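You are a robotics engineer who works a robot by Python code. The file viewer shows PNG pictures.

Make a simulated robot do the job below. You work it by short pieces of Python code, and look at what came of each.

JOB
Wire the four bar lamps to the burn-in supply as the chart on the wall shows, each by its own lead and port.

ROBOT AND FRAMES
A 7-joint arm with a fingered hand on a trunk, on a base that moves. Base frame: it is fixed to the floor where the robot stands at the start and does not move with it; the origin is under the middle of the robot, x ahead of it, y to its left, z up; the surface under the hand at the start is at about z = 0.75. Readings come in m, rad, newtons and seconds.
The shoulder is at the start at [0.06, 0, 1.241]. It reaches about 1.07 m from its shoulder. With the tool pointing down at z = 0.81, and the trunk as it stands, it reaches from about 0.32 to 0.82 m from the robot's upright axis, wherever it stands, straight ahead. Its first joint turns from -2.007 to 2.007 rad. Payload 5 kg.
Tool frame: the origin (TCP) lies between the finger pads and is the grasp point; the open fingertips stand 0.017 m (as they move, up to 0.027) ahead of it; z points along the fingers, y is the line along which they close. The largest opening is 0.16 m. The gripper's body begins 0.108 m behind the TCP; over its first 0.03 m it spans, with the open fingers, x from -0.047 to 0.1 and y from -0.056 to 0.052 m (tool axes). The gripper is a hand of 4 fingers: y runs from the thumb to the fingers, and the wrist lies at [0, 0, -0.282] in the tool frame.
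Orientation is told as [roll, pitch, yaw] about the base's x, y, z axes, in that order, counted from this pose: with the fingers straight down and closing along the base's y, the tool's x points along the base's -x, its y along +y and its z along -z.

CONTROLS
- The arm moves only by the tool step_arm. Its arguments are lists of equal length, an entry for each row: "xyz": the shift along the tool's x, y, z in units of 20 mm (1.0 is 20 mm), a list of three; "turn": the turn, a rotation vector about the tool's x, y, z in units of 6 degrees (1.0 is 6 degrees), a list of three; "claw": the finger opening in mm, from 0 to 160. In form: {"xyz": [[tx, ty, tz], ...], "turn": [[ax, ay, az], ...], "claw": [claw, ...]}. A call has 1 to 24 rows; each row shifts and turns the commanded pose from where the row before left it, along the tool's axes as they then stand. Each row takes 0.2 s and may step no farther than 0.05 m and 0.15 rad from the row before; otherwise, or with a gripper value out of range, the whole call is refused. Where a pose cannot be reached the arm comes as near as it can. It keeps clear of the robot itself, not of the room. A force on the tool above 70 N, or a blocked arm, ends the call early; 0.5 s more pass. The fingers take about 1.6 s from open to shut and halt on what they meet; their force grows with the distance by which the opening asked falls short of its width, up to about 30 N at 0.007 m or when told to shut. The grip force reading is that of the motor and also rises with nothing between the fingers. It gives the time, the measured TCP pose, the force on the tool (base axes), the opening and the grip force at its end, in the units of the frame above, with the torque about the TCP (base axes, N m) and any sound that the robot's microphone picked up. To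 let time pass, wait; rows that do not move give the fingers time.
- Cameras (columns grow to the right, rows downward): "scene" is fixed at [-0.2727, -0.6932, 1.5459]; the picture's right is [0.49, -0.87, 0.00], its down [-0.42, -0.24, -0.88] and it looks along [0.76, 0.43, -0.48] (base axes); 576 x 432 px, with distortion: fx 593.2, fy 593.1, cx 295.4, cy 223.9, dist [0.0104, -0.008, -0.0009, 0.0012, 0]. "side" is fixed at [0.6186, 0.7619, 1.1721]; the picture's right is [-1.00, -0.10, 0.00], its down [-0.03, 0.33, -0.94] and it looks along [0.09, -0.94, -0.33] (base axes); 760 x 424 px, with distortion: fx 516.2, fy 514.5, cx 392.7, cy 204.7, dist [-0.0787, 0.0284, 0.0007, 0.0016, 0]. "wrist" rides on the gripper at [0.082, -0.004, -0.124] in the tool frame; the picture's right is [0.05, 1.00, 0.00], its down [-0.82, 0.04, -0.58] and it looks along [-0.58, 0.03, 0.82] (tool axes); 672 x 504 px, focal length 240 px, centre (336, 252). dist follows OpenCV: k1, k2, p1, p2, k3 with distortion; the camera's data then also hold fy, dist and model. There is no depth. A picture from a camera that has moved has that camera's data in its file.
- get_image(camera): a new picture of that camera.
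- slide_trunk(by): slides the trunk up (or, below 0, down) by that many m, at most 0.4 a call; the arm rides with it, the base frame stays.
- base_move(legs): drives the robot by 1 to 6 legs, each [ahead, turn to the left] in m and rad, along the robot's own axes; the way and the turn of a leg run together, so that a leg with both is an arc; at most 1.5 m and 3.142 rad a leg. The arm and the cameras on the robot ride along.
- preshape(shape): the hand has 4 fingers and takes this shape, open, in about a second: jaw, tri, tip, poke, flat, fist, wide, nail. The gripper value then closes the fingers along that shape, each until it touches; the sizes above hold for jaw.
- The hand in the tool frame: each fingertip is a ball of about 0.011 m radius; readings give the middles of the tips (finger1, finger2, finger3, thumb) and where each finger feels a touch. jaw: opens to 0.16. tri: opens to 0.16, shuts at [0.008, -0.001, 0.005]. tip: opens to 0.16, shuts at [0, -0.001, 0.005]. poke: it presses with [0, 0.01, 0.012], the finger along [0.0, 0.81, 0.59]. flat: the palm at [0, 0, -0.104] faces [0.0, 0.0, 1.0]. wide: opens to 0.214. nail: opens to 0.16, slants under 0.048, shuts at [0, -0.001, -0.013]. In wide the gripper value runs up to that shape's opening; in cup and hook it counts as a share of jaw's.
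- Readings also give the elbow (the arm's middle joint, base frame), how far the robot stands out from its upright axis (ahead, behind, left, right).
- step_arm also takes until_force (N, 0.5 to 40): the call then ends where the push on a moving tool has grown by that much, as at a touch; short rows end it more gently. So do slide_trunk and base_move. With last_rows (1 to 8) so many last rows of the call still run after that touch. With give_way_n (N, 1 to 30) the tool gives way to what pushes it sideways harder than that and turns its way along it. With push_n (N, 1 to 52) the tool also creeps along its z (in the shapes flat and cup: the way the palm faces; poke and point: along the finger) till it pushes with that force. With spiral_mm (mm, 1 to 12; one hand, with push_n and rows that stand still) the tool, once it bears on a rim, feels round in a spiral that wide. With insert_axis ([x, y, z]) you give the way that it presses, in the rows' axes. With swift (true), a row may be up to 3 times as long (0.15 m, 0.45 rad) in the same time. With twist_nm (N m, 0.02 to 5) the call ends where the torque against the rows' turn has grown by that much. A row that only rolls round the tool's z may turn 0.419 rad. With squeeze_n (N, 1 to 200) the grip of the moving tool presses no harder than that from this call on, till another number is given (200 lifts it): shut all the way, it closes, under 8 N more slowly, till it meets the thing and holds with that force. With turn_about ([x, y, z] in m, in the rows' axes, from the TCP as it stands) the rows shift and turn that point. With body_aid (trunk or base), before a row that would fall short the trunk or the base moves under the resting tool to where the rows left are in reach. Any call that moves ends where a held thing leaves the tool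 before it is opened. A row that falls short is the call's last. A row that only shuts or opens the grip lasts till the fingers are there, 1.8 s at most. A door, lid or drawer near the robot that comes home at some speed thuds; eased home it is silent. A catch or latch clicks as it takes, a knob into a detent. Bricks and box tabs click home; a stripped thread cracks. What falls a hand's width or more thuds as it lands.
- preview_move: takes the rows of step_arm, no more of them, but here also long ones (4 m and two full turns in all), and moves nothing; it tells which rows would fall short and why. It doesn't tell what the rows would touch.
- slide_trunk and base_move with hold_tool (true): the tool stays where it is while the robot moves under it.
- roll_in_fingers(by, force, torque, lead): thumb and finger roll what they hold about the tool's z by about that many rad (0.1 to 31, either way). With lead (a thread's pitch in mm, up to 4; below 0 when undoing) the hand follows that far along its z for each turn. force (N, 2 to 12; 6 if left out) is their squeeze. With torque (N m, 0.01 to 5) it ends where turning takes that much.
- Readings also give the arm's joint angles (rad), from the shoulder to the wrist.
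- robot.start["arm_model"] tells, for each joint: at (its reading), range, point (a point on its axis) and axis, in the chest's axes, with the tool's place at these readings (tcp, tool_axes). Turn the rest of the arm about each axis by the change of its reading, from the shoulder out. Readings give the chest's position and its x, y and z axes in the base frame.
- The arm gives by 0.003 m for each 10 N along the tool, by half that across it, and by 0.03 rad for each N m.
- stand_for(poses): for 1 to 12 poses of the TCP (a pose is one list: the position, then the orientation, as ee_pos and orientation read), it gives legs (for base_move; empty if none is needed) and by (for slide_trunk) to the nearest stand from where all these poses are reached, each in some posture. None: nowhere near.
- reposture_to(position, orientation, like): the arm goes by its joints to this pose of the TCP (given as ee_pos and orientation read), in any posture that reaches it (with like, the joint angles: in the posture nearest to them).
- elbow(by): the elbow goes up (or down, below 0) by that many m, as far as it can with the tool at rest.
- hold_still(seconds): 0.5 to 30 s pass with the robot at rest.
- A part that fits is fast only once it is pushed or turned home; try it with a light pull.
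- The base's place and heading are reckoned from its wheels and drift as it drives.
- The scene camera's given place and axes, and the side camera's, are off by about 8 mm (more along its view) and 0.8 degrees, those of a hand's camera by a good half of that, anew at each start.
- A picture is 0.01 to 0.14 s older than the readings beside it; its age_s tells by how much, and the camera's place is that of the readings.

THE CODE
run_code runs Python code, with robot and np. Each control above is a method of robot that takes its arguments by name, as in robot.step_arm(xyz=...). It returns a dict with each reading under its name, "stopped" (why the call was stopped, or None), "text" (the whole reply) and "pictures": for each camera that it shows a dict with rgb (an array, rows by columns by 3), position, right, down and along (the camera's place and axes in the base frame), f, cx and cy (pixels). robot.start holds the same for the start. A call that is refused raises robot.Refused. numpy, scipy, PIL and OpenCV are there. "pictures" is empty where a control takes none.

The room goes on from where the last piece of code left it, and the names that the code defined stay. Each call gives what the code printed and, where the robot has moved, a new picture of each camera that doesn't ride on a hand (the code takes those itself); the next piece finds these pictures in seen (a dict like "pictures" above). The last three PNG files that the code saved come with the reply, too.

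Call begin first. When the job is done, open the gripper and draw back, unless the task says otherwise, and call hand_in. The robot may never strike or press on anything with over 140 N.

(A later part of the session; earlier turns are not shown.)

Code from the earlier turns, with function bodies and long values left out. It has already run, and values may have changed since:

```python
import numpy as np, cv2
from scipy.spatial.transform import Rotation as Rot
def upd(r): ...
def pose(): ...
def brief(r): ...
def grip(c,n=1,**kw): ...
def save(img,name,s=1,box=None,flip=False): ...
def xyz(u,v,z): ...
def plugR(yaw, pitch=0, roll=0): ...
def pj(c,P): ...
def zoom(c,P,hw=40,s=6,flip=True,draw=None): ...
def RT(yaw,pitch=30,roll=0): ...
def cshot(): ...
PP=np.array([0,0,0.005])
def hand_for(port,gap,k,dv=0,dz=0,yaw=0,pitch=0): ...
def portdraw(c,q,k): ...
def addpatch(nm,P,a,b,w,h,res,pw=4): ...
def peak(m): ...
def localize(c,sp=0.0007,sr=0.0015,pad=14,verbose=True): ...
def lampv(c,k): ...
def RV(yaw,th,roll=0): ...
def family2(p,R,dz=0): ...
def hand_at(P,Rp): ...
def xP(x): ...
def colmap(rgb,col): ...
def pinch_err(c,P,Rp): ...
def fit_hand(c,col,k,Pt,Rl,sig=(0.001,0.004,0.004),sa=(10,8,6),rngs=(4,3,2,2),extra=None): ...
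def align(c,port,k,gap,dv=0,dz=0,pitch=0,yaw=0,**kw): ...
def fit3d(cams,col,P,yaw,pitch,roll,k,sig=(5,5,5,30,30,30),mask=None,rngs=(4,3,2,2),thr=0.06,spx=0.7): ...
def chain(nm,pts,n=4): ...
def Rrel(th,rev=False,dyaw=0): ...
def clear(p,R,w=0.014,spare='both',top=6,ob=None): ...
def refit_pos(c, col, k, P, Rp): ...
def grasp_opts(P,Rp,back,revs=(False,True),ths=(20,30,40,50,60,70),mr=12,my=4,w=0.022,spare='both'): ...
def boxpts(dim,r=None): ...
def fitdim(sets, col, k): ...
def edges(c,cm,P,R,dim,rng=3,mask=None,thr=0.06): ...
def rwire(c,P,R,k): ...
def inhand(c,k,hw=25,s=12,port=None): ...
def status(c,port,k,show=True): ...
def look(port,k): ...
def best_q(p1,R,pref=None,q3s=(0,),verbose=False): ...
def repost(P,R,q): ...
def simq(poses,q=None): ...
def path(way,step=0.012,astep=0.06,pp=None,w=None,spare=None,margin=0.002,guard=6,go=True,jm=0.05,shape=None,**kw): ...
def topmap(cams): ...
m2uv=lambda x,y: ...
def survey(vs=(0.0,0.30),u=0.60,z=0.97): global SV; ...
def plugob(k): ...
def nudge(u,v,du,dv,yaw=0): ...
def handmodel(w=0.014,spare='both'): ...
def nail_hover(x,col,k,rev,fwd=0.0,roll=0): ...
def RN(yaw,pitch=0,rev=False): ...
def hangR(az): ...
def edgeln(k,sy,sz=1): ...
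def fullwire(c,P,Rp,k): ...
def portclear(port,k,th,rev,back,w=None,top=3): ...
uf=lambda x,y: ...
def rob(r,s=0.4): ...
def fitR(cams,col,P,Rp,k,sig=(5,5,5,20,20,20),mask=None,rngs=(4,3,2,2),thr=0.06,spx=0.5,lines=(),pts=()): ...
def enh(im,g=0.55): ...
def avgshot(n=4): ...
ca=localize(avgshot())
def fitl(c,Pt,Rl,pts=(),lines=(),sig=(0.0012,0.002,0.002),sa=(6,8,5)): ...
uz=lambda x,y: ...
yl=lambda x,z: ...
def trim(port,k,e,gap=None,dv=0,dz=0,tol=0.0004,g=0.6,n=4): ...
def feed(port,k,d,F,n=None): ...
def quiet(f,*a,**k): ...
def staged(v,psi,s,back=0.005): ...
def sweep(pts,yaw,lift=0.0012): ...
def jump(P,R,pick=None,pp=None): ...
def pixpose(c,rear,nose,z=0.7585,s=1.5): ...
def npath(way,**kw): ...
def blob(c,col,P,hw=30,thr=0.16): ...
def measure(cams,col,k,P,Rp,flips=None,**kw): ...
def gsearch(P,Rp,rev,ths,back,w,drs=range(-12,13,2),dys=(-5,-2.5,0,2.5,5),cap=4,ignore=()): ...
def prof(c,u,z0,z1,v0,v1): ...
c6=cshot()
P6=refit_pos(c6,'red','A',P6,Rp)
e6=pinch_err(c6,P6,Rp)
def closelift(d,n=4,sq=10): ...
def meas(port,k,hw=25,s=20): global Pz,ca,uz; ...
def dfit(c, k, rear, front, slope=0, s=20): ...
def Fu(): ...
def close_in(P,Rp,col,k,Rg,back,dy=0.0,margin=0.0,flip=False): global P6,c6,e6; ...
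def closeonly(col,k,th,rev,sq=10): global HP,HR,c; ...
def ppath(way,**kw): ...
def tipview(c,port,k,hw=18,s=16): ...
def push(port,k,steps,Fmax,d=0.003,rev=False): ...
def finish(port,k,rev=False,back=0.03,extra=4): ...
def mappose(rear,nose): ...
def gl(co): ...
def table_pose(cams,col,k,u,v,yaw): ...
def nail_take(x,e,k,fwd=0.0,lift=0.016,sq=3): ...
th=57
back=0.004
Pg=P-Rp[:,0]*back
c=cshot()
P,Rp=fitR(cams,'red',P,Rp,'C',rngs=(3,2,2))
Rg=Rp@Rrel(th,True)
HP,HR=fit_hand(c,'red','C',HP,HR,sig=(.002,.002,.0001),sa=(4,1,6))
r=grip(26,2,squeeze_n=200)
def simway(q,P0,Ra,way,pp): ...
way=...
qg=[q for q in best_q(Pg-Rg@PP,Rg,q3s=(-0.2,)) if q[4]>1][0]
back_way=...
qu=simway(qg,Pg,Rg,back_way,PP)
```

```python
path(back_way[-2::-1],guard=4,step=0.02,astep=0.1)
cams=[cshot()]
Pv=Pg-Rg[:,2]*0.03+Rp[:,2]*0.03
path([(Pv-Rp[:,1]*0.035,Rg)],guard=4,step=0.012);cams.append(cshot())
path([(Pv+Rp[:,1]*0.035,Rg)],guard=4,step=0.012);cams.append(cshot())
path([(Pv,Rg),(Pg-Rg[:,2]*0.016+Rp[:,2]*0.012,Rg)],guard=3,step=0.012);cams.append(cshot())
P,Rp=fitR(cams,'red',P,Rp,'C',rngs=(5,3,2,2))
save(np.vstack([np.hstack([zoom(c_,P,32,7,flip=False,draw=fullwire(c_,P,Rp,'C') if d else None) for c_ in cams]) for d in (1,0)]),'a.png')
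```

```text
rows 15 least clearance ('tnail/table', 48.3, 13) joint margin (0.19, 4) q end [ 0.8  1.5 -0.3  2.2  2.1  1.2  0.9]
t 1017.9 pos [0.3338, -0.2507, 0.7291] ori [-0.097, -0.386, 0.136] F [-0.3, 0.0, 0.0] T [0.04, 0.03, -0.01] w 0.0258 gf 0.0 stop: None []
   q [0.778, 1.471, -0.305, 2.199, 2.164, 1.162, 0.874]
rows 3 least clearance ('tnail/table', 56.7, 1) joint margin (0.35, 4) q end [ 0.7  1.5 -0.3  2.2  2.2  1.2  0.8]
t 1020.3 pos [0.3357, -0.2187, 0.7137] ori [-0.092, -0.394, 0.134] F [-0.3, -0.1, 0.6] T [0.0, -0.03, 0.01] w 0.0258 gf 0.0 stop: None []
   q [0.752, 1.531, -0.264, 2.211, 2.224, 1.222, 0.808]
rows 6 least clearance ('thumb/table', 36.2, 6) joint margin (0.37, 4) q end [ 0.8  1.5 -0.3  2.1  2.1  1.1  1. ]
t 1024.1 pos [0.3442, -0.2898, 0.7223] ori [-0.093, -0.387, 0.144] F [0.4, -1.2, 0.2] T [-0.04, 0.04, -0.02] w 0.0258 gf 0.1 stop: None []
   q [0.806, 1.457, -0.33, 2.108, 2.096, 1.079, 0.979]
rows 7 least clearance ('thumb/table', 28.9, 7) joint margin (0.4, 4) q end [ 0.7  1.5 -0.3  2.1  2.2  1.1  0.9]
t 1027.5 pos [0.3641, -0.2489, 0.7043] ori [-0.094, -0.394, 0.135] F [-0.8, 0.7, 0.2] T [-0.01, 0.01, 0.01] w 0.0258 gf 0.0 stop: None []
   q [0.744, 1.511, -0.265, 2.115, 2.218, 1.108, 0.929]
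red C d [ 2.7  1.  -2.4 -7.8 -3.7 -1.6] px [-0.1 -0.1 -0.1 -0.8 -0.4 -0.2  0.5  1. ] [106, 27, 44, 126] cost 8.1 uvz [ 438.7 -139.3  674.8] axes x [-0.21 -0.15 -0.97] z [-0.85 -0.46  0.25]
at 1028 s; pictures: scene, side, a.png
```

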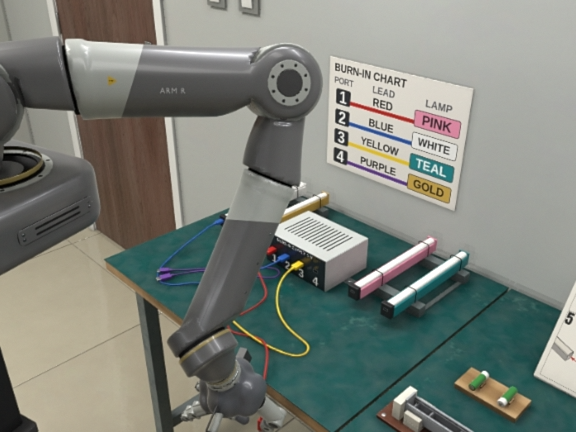

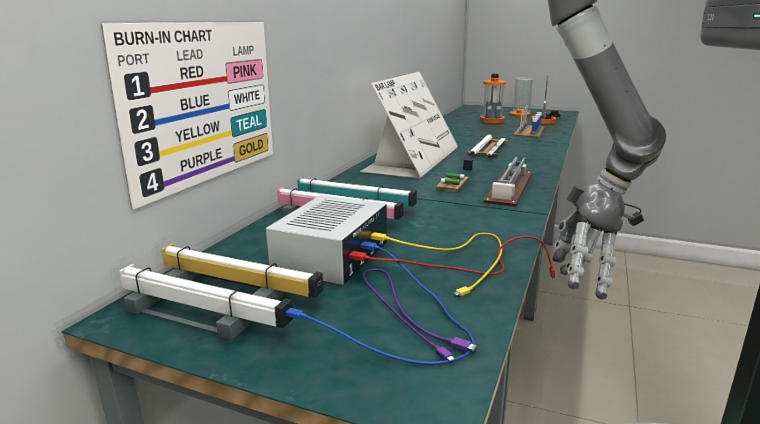

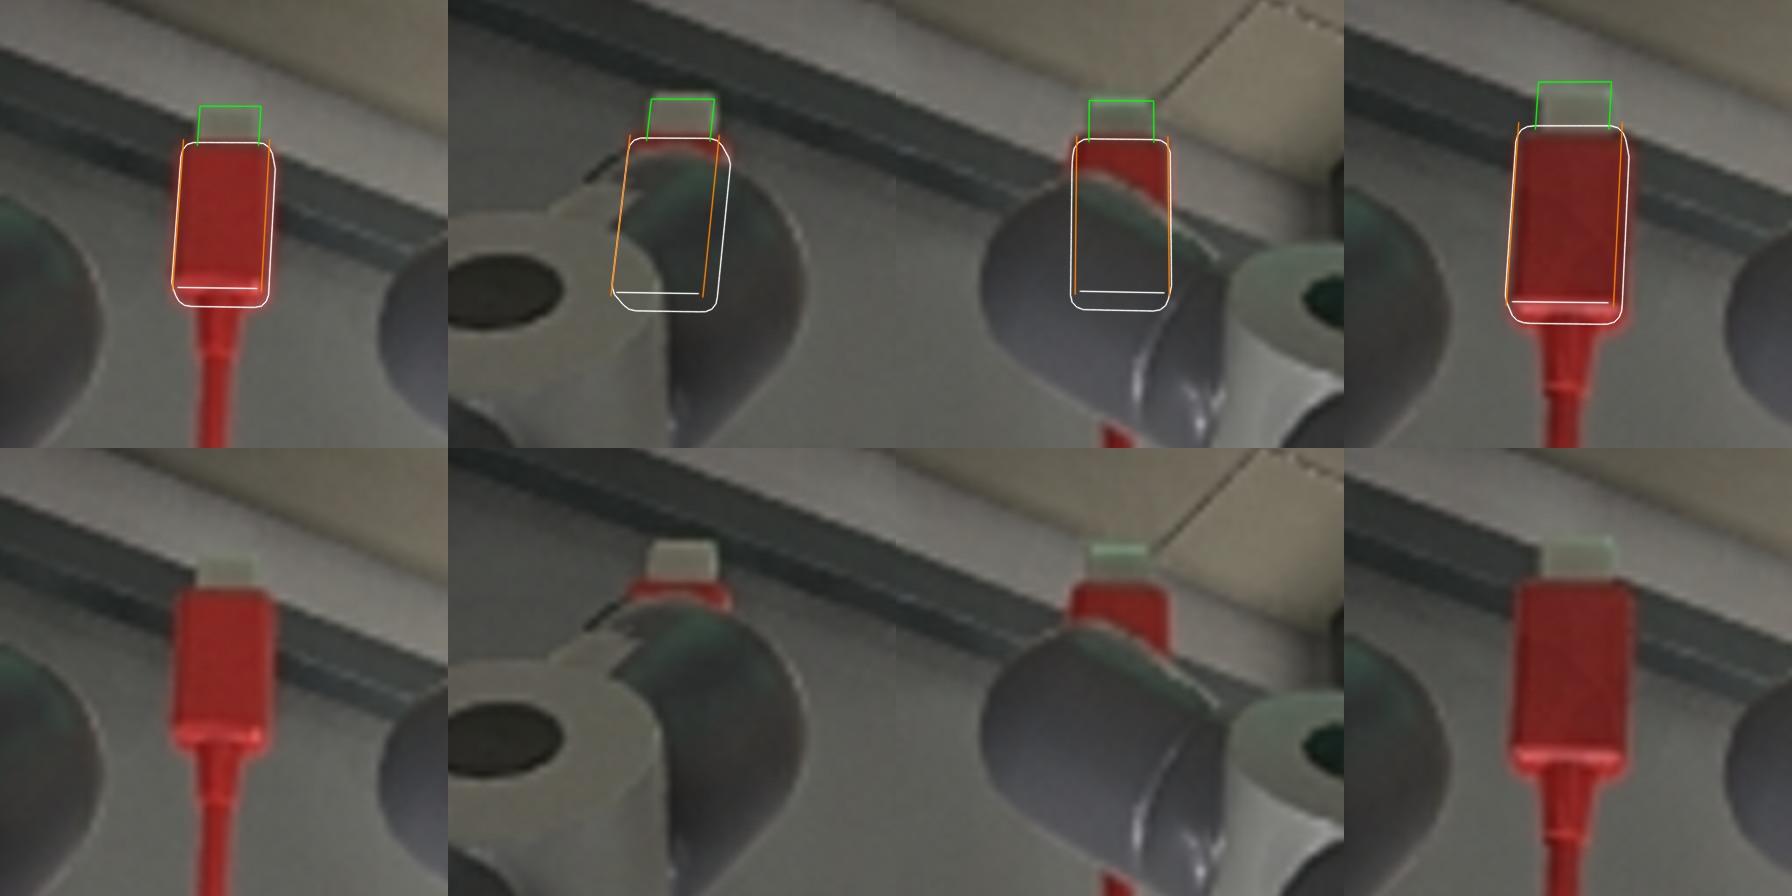

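```python
Rp0=Rg@Rrel(th,True).T
Pv=Pg-Rp0[:,0]*0.038+Rp0[:,2]*0.036
c0,c3=cams[0],cams[3];cams=[]
path([(Pv,Rg),(Pv+Rp0[:,1]*0.035,Rg)],guard=4,step=0.012);cams.append(cshot())
path([(Pv-Rp0[:,1]*0.045,Rg)],guard=4,step=0.012);cams.append(cshot())
path([(Pv,Rg),(Pg-Rg[:,2]*0.016+Rp0[:,2]*0.012,Rg)],guard=3,step=0.012);cams.append(cshot())
cams+=[c0]
P,Rp=fitR(cams,'red',Pg+Rp0[:,0]*back,Rp0,'C',rngs=(5,3,2,2))
save(np.vstack([np.hstack([zoom(c_,P,32,7,flip=False,draw=fullwire(c_,P,Rp,'C') if d else None) for c_ in cams]) for d in (1,0)]),'a.png')
```

```text
rows 6 least clearance ('tnail/table', 23.8, 6) joint margin (0.38, 4) q end [ 0.8  1.4 -0.3  2.1  2.1  1.1  1. ]
t 1031.0 pos [0.3517, -0.2878, 0.7319] ori [-0.094, -0.386, 0.133] F [0.3, -0.1, -0.6] T [0.02, 0.01, 0.01] w 0.0258 gf 0.0 stop: None []
   q [0.791, 1.426, -0.323, 2.131, 2.114, 1.061, 0.995]
rows 7 least clearance ('tnail/table', 30.4, 1) joint margin (0.31, 4) q end [ 0.7  1.5 -0.2  2.3  2.3  1.2  0.8]
t 1035.3 pos [0.3488, -0.2055, 0.7267] ori [-0.098, -0.387, 0.143] F [-0.7, 0.9, -0.4] T [-0.02, -0.02, -0.01] w 0.0258 gf 0.1 stop: None []
   q [0.71, 1.501, -0.234, 2.253, 2.283, 1.218, 0.792]
rows 7 least clearance ('thumb/table', 28.9, 7) joint margin (0.33, 4) q end [ 0.8  1.5 -0.3  2.1  2.2  1.1  0.9]
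t 1039.1 pos [0.3616, -0.2529, 0.7016] ori [-0.098, -0.397, 0.141] F [-0.3, 0.1, 0.2] T [0.02, 0.0, 0.03] w 0.0258 gf 0.1 stop: None []
   q [0.757, 1.52, -0.264, 2.107, 2.215, 1.108, 0.911]
red C d [ 2.8  0.5 -2.  -7.  -1.9 -1.1] px [ 0.1 -0.4 -0.   0.5 -0.2  0.   0.2 -0.1] [93, 114, 127, 105] cost 12.7 uvz [ 438.  -139.9  675.6] axes x [-0.18 -0.14 -0.97] z [-0.87 -0.45  0.22]
at 1040 s; pictures: scene, side, a.png
```

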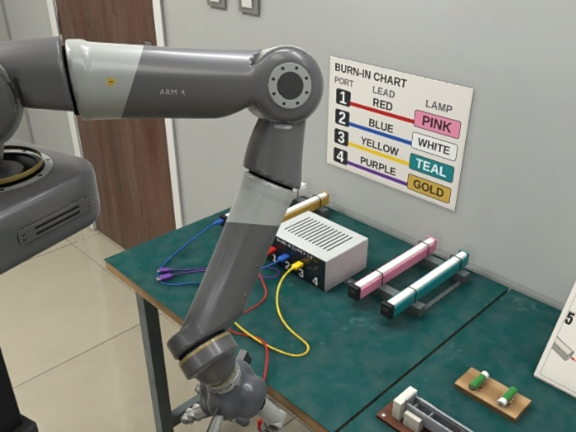

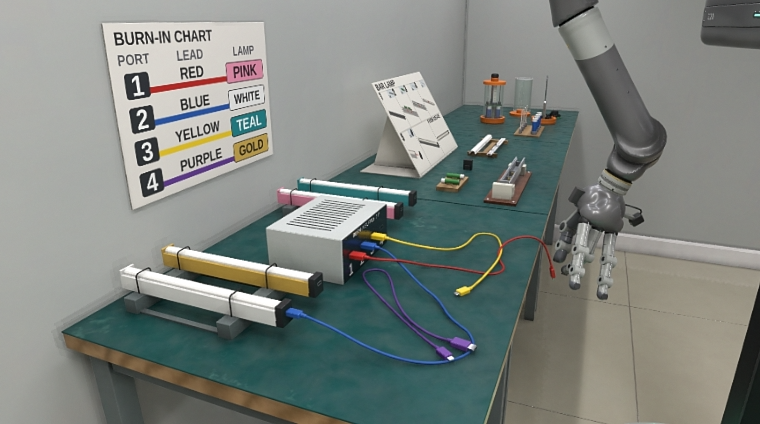

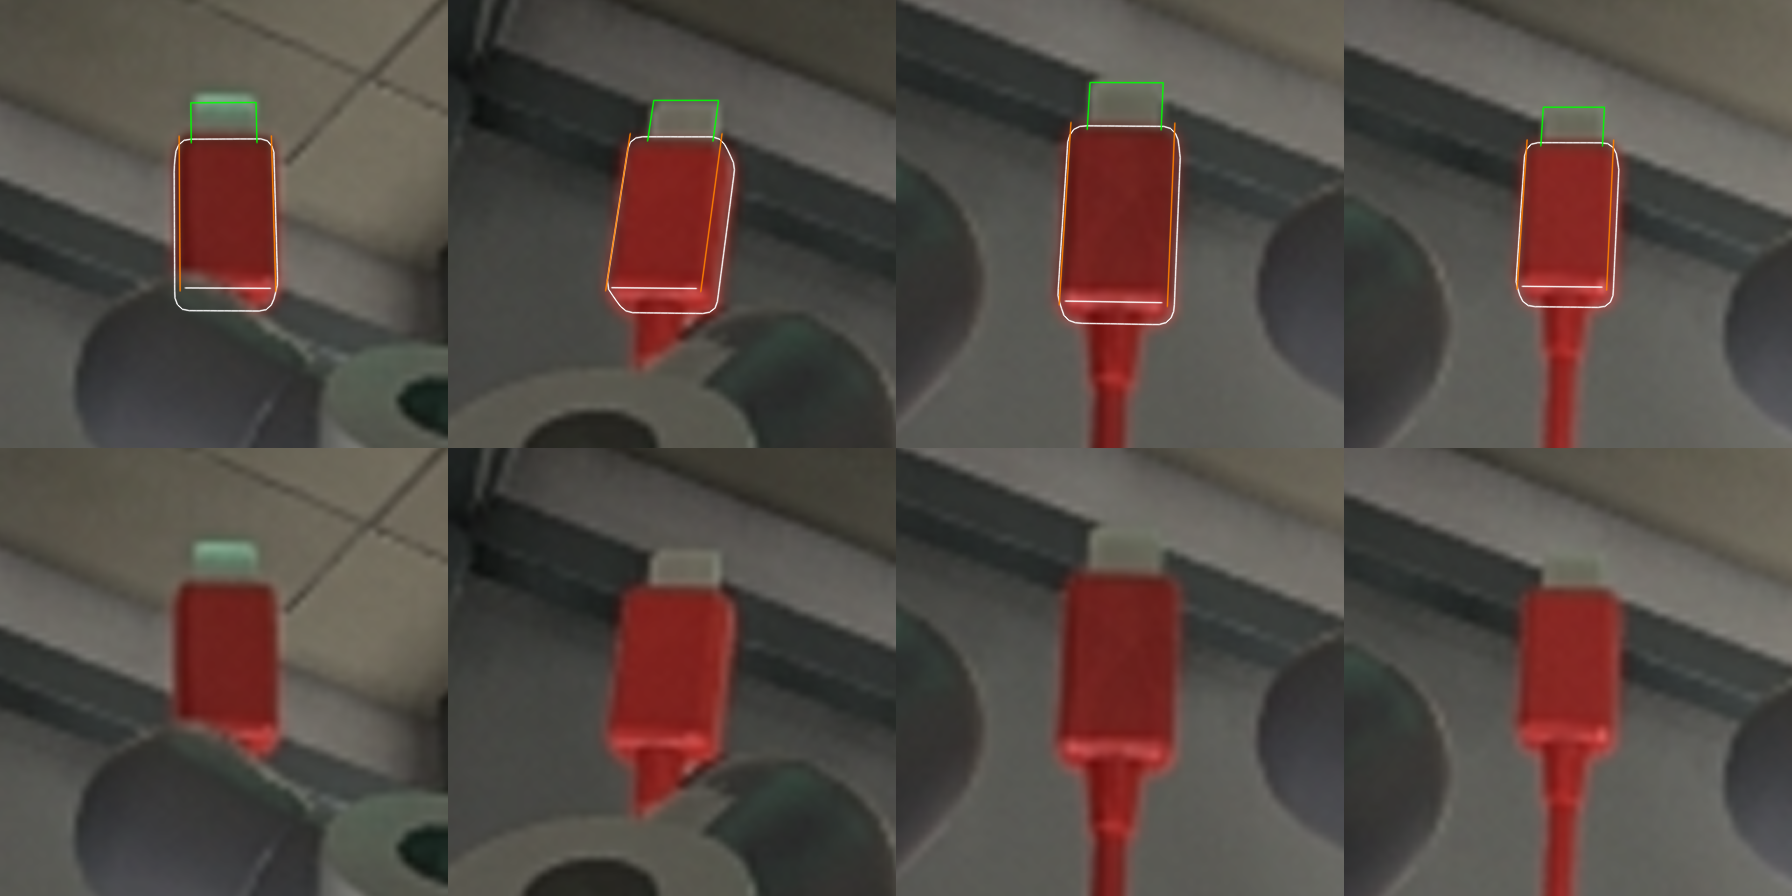

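```python
Rp=Rp@Rot.from_euler('x',3,degrees=True).as_matrix()
P=P+Rp[:,2]*0.0004
Rg=Rp@Rrel(th,True)
close_in(P,Rp,'red','C',Rg,back)
```

```text
rows 3 least clearance ('thumb/table', 8.9, 3) joint margin (0.47, 4) q end [ 0.7  1.5 -0.3  2.1  2.2  1.   1. ]
t 1040.7 pos [0.38, -0.2527, 0.6959] ori [-0.06, -0.351, 0.185] F [1.0, 0.5, -0.2] T [0.01, 0.0, 0.03] w 0.0258 gf 0.0 stop: None []
   q [0.721, 1.494, -0.253, 2.059, 2.201, 0.967, 1.007]
shift [-0.36 -0.2 ] 140
pinch err [-14.1  -0.5   5.2]
shift [0.19 0.4 ] 147
pinch err [-5.  -1.3  0.3]
t 1043.1 pos [0.3833, -0.2508, 0.6864] ori [-0.06, -0.351, 0.185] F [-0.1, -0.3, 0.0] T [0.04, -0.01, 0.03] w 0.0258 gf 0.0 stop: None ['mean force: [-0.08, 0.23, 0.24]']
at 1043 s; pictures: scene, side, a.png
```

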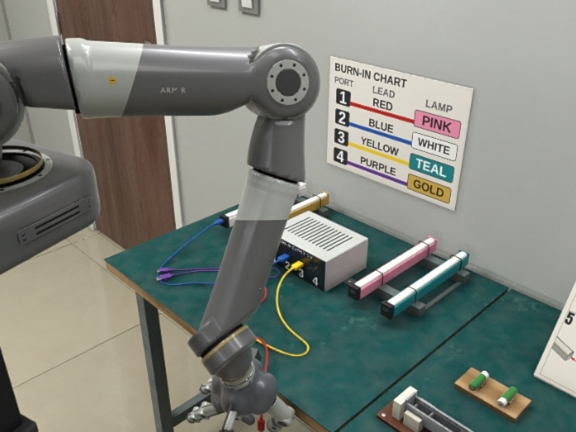

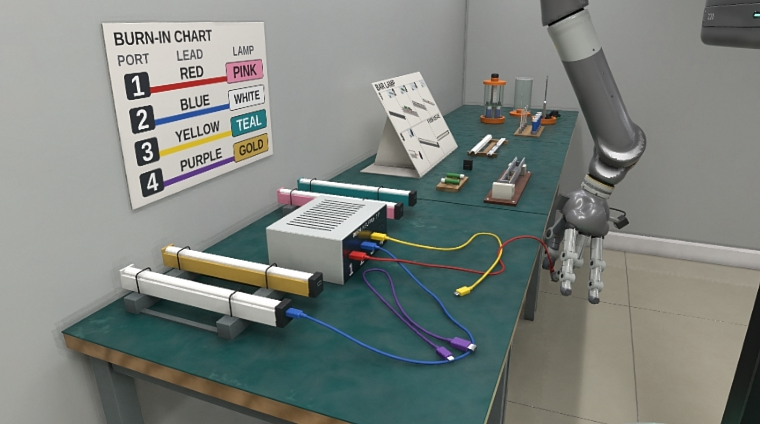

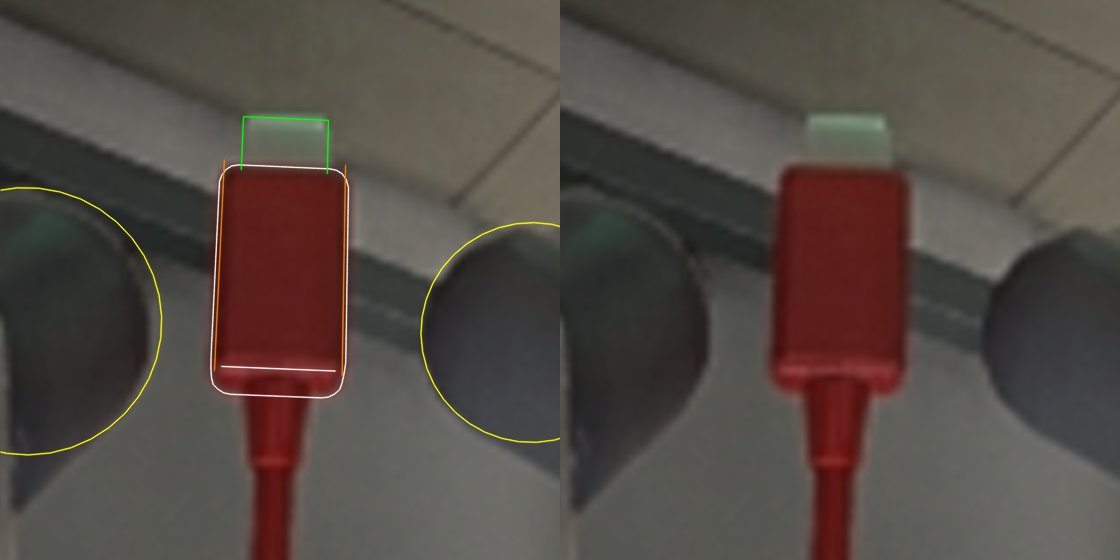

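```python
def closerev(col,k,th):
    global HP,HR
    closeonly(col,k,th,True)
    HR=Rrel(th,True).T;HP=PP-HR@np.array([e6[0],0,e6[2]]);HP,HR=fit_hand(c,col,k,HP,HR,sig=(.002,.002,.0001),sa=(4,1,6))
    print('rel',Rot.from_matrix(HR.T@Rrel(th,True).T).as_euler('xyz',degrees=True).round(1),(HR.T@(PP-HP)*1000).round(1))
    save(enh(inhand(c,k,34,9),0.7),'a.png')
closerev('red','C',th)
way=[((0.42,-0.145,0.70),-155,-72),((0.405,-0.15,0.76),-155,-60),((0.43,-0.17,0.83),-150,-45),((0.51,-0.2,0.86),-100,-35),((0.60,-0.17,0.86),-45,-30),((0.67,-0.1,0.85),0,-25)]
ppath(way,step=0.02,astep=0.1,go=False)
```

```text
t 1045.0 pos [0.3833, -0.2508, 0.6863] ori [-0.06, -0.351, 0.185] F [1.1, -0.3, -0.1] T [-0.01, 0.0, -0.01] w 0.0086 gf 9.7 stop: None ['mean force: [-0.01, 0.03, -0.05]', 'touch: [-, [-0.0003, 0.0054, 0.006], -, [-0.0005, -0.0073, 0.0047]]']
hand fit d [0.2 0.8 0.  2.1 5.3 2.3] 81 med 0.08
rel [-2.  -5.4 -2.3] [-5.3 -0.6 -0.2]
hand fit d [ 0.2  0.8 -0.   2.1  4.5  2.4] 80 med 0.06
rel [-2.  -4.5 -2.4] [-5.3 -0.5 -0.1]
rows 38 least clearance ('thumb/table', 8.0, 1) joint margin (0.38, 4) q end [ 0.8  1.1  0.2  2.1  0.1 -0.8  1.4]
at 1046 s; pictures: scene, side, a.png
```

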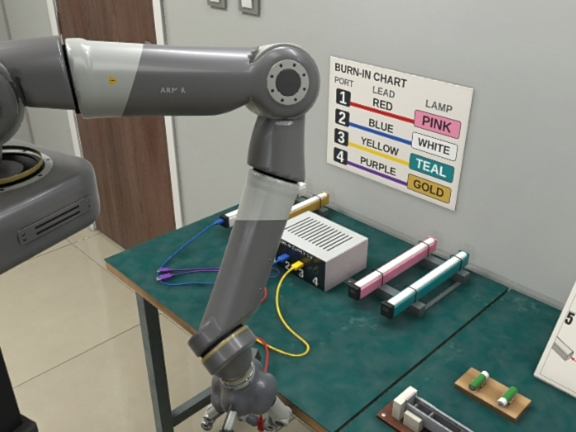

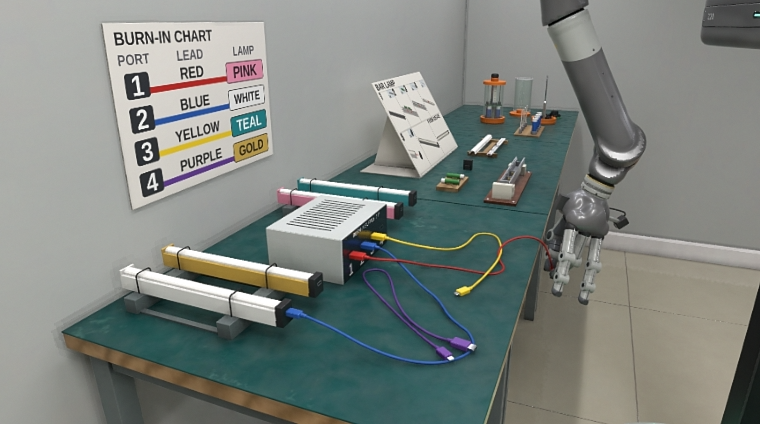

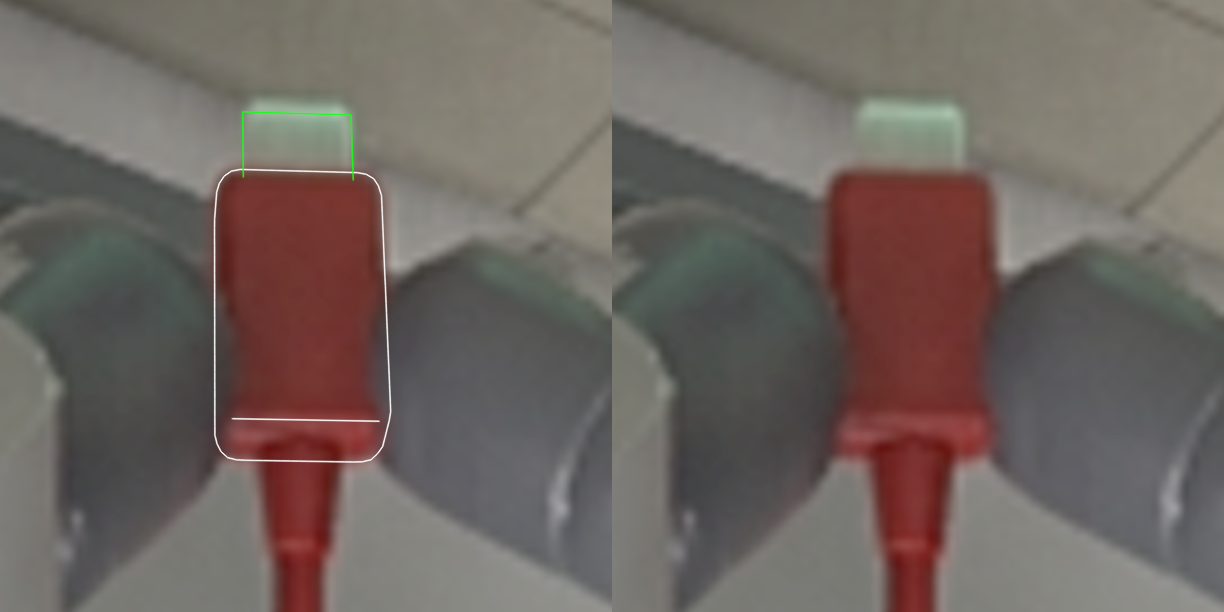

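```python
ppath(way[:4],step=0.02,astep=0.1,guard=0)
c=cshot();save(enh(inhand(c,'C',34,9),0.7),'a.png')
```

```text
rows 20 least clearance ('thumb/table', 8.0, 1) joint margin (0.42, 4) q end [ 0.7  1.   0.1  2.1  1.8 -0.7  1.5]
t 1050.2 pos [0.4392, -0.3264, 0.8669] ori [0.06, 0.46, 1.131] F [0.5, 0.1, 0.6] T [0.0, -0.01, -0.04] w 0.0088 gf 9.5 stop: None ['touch: [-, [-0.0005, 0.0054, 0.0063], -, [-0.0003, -0.0071, 0.0047]]']
   q [0.675, 0.99, 0.133, 2.063, 1.861, -0.674, 1.447]
at 1051 s; pictures: scene, side, a.png
```

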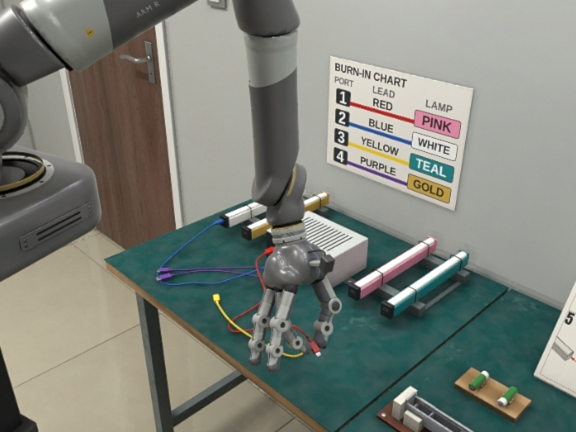

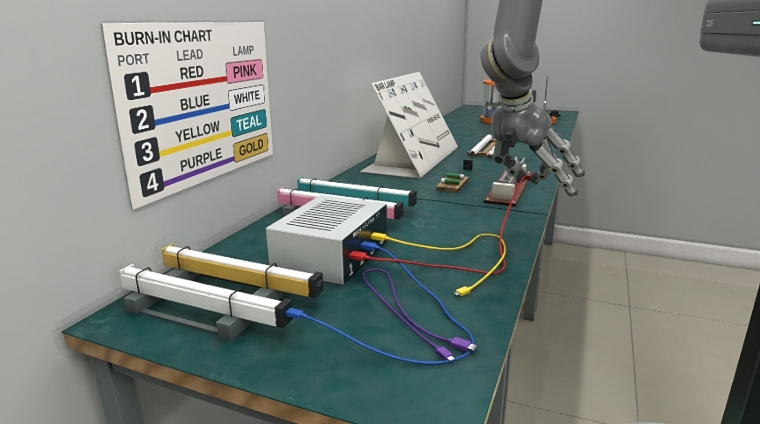

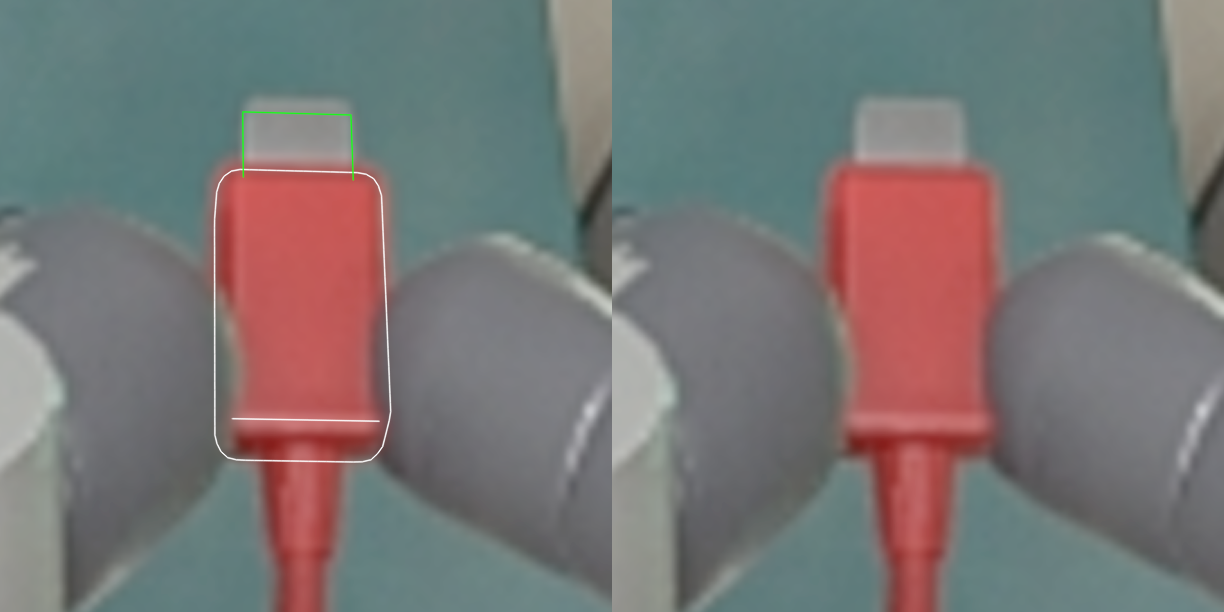

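```python
ppath(way[4:],step=0.02,astep=0.1,guard=0)
r=upd(robot.slide_trunk(by=-0.16,hold_tool=True));brief(r);print(r['joint angles'])
ppath([((0.70,-0.0854,0.82),0,-8),((0.715,-0.0854,0.80),0,0)],step=0.012,astep=0.06,guard=4)
meas('pink','C',50,10)
```

```text
rows 18 least clearance ('f3in/table', 77.4, 18) joint margin (0.37, 4) q end [ 0.8  1.1  0.2  2.1  0.1 -0.8  1.4]
t 1054.8 pos [0.6101, -0.2721, 0.8573] ori [0.062, 0.641, 2.883] F [0.4, 0.0, 0.7] T [-0.01, 0.03, 0.0] w 0.0088 gf 10.4 stop: None ['touch: [-, [-0.0005, 0.0062, 0.0061], -, [0.0001, -0.0063, 0.0034]]']
   q [0.833, 1.091, 0.211, 2.142, 0.099, -0.787, 1.365]
t 1057.8 pos [0.6098, -0.2723, 0.8577] ori [0.061, 0.642, 2.88] F [0.7, -0.9, 0.7] T [0.03, 0.0, 0.01] w 0.0088 gf 10.0 stop: None ['touch: [-, [0.0002, 0.006, 0.0065], -, [-0.0004, -0.0066, 0.0042]]']
[0.883, 0.632, 0.29, 2.334, 0.045, -0.483, 1.353]
rows 8 least clearance ('f3in/table', 15.8, 8) joint margin (0.22, 4) q end [ 1.   1.1  0.3  2.3  0.1 -1.3  1.5]
t 1061.2 pos [0.6568, -0.2714, 0.8011] ori [0.075, 1.068, 2.898] F [0.1, 1.2, 0.7] T [0.02, 0.01, -0.01] w 0.0088 gf 9.7 stop: None ['touch: [-, [-0.0001, 0.0064, 0.0061], -, [-0.0001, -0.0069, 0.0048]]']
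   q [0.993, 1.089, 0.349, 2.258, 0.084, -1.318, 1.503]
loc ['d3', 'd4', 'p4', 't', 't', 't', 'pink', 'teal', 'vent', 'vent'] shift uvz [ 0.37 -0.22  0.92] rms px 0.94
tip-port mm [-25.85   0.12   4.46] yaw,pitch(down+),roll [ 0.5  0.4 -0.1]
at 1063 s; pictures: scene, side, a.png
```

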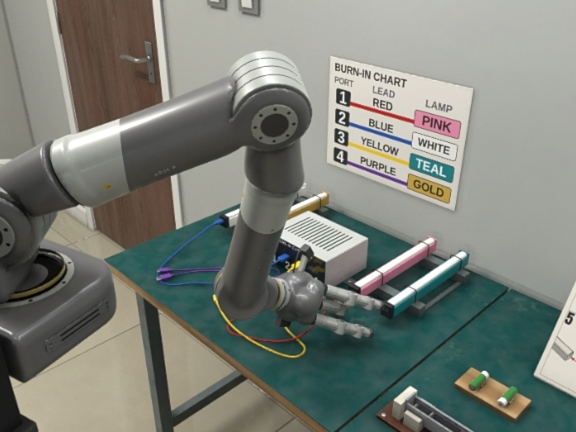

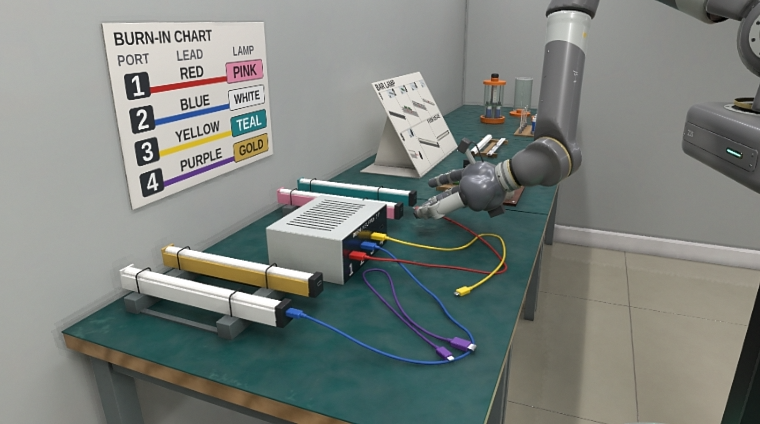

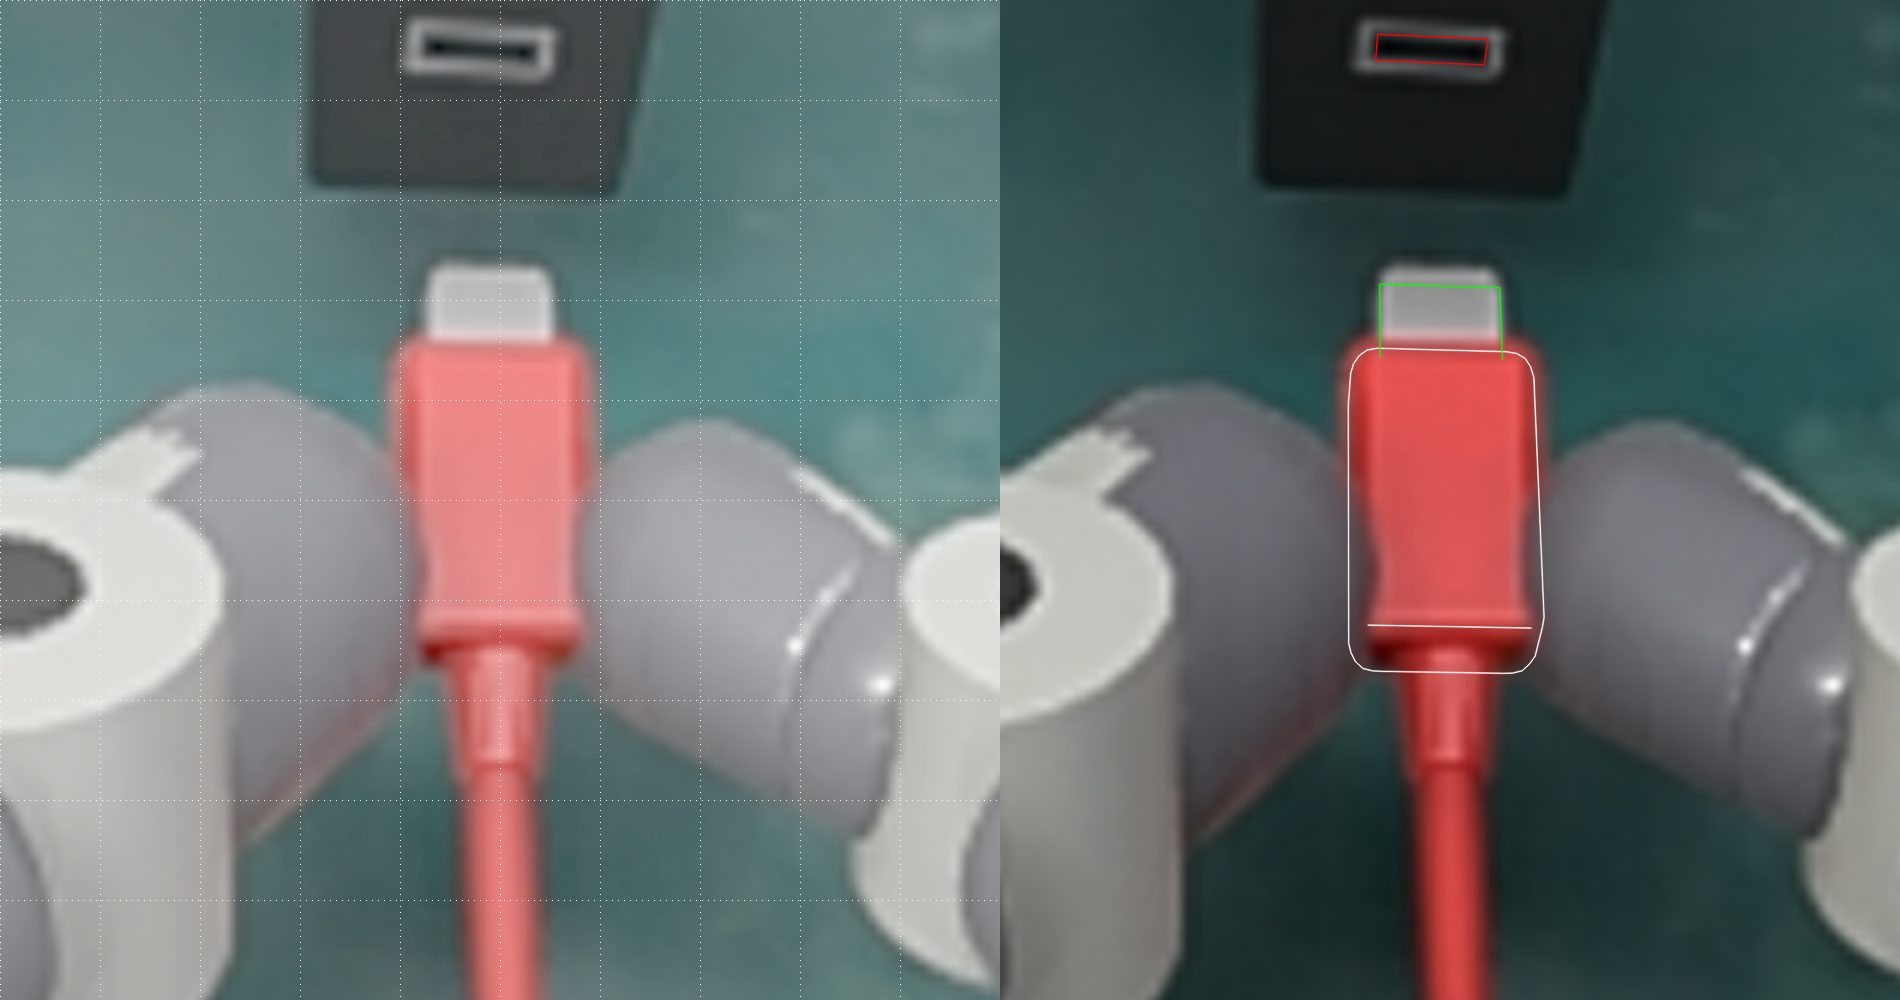

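```python
def strip(c,P,R,s=12,x0=-0.03,x1=0.024,hw=0.012):
    xs=np.arange(x1,x0,-0.001/s);ys=np.arange(hw,-hw,-0.001/s)
    G=P+xs[:,None,None]*R[:,0]+ys[None,:,None]*R[:,1];q=pj(c,G.reshape(-1,3)).reshape(len(xs),len(ys),2).astype('f4')
    im=cv2.remap(c['rgb'],q[...,0],q[...,1],cv2.INTER_CUBIC);im=enh(im)
    for g_ in range(0,len(xs),5*s): im[g_,::4]=255
    im[::4,len(ys)//2]=255
    return im
HRn=Rrel(th,True).T;HPn=PP-HRn@np.array([e6[0],0,e6[2]])
save(np.hstack([strip(c6,P6,Rp,s=18),strip(ca,ca['tcp']+ca['R']@HPn,ca['R']@HRn,s=18)]),'a.png')
```

```text
at 1063 s; pictures: a.png
```

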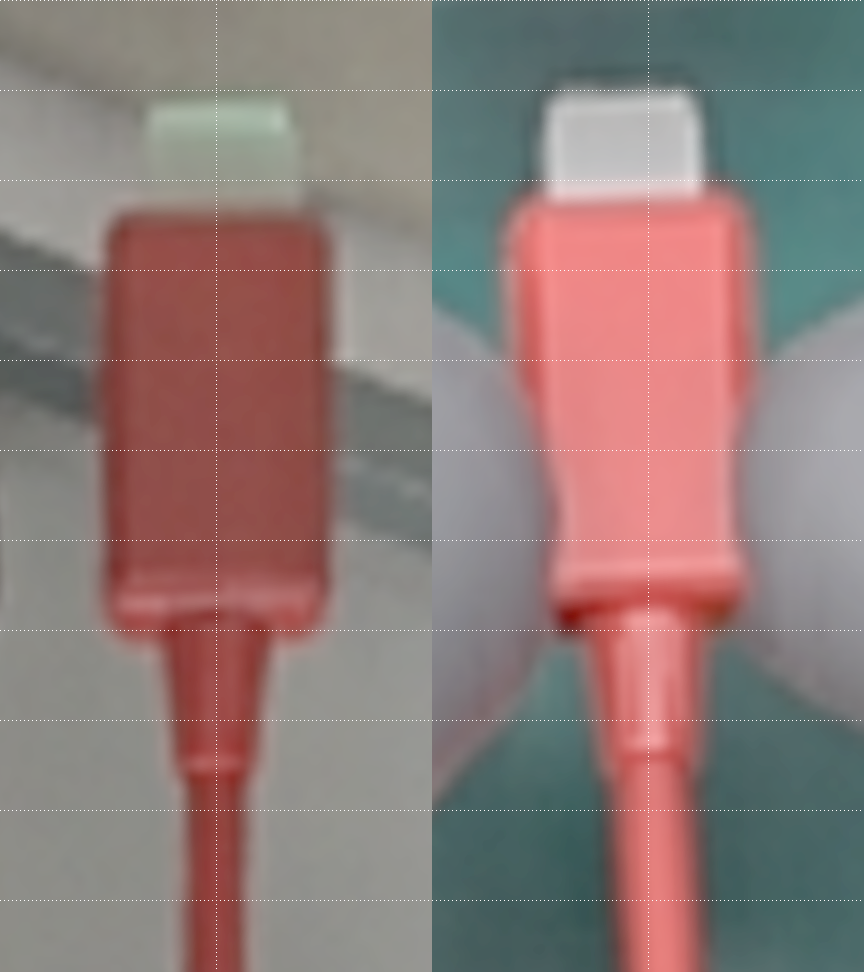

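```python
HR=HRn@Rot.from_euler('z',2.7,degrees=True).as_matrix();HP=HPn+HRn@np.array([0.0007,0.00045,0])
r=grip(0,3,squeeze_n=20);brief(r)
c=localize(cshot())
r=align(c,'pink','C',0.010,until_force=3,pad=2)
meas('pink','C',50,10)
p,R=pose();print(clear(p,R,0.009,'both'))
save(np.hstack([strip(c6,P6,Rp,s=18),strip(ca,ca['tcp']+ca['R']@HP,ca['R']@HR,s=18)]),'b.png')
```

```text
t 1063.6 pos [0.6565, -0.2719, 0.8013] ori [0.073, 1.068, 2.896] F [-0.2, -0.2, 0.5] T [-0.02, -0.01, 0.0] w 0.0086 gf 19.9 stop: None ['mean force: [0.3, -0.16, 0.2]', 'touch: [-, [-0.0004, 0.0061, 0.0048], -, [-0.0002, -0.0066, 0.0044]]']
loc ['d3', 'd4', 'p4', 't', 't', 't', 'pink', 'teal', 'vent', 'vent'] shift uvz [ 0.37 -0.2   0.88] rms px 0.94
tip-port mm [-25.45  -0.08   5.78] yaw,pitch(down+),roll [ 0.8 -4.  -2.2]
t 1065.3 pos [0.6714, -0.2746, 0.7989] ori [-0.005, 0.996, 2.819] F [0.6, 0.6, -0.3] T [-0.01, 0.0, -0.01] w 0.0086 gf 20.5 stop: None ['mean force: [0.22, 0.2, -0.45]', 'touch: [-, [-0.0003, 0.0061, 0.0042], -, [0.0, -0.0063, 0.0041]]']
loc ['d3', 'd4', 'p4', 't', 't', 't', 'pink', 'teal', 'vent'] shift uvz [ 0.29 -0.6   0.34] rms px 0.77
tip-port mm [-10.09   0.94   1.07] yaw,pitch(down+),roll [ 0.3 -0.1  0.2]
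[('f3in/table', 9.9), ('f1in/teal_top', 14.8), ('f1in/teal_cap', 14.8), ('f1in/teal', 17.0), ('tnail/pink_cap', 18.6), ('tnail/pink', 18.9)]
at 1067 s; pictures: scene, side, a.png, b.png
```

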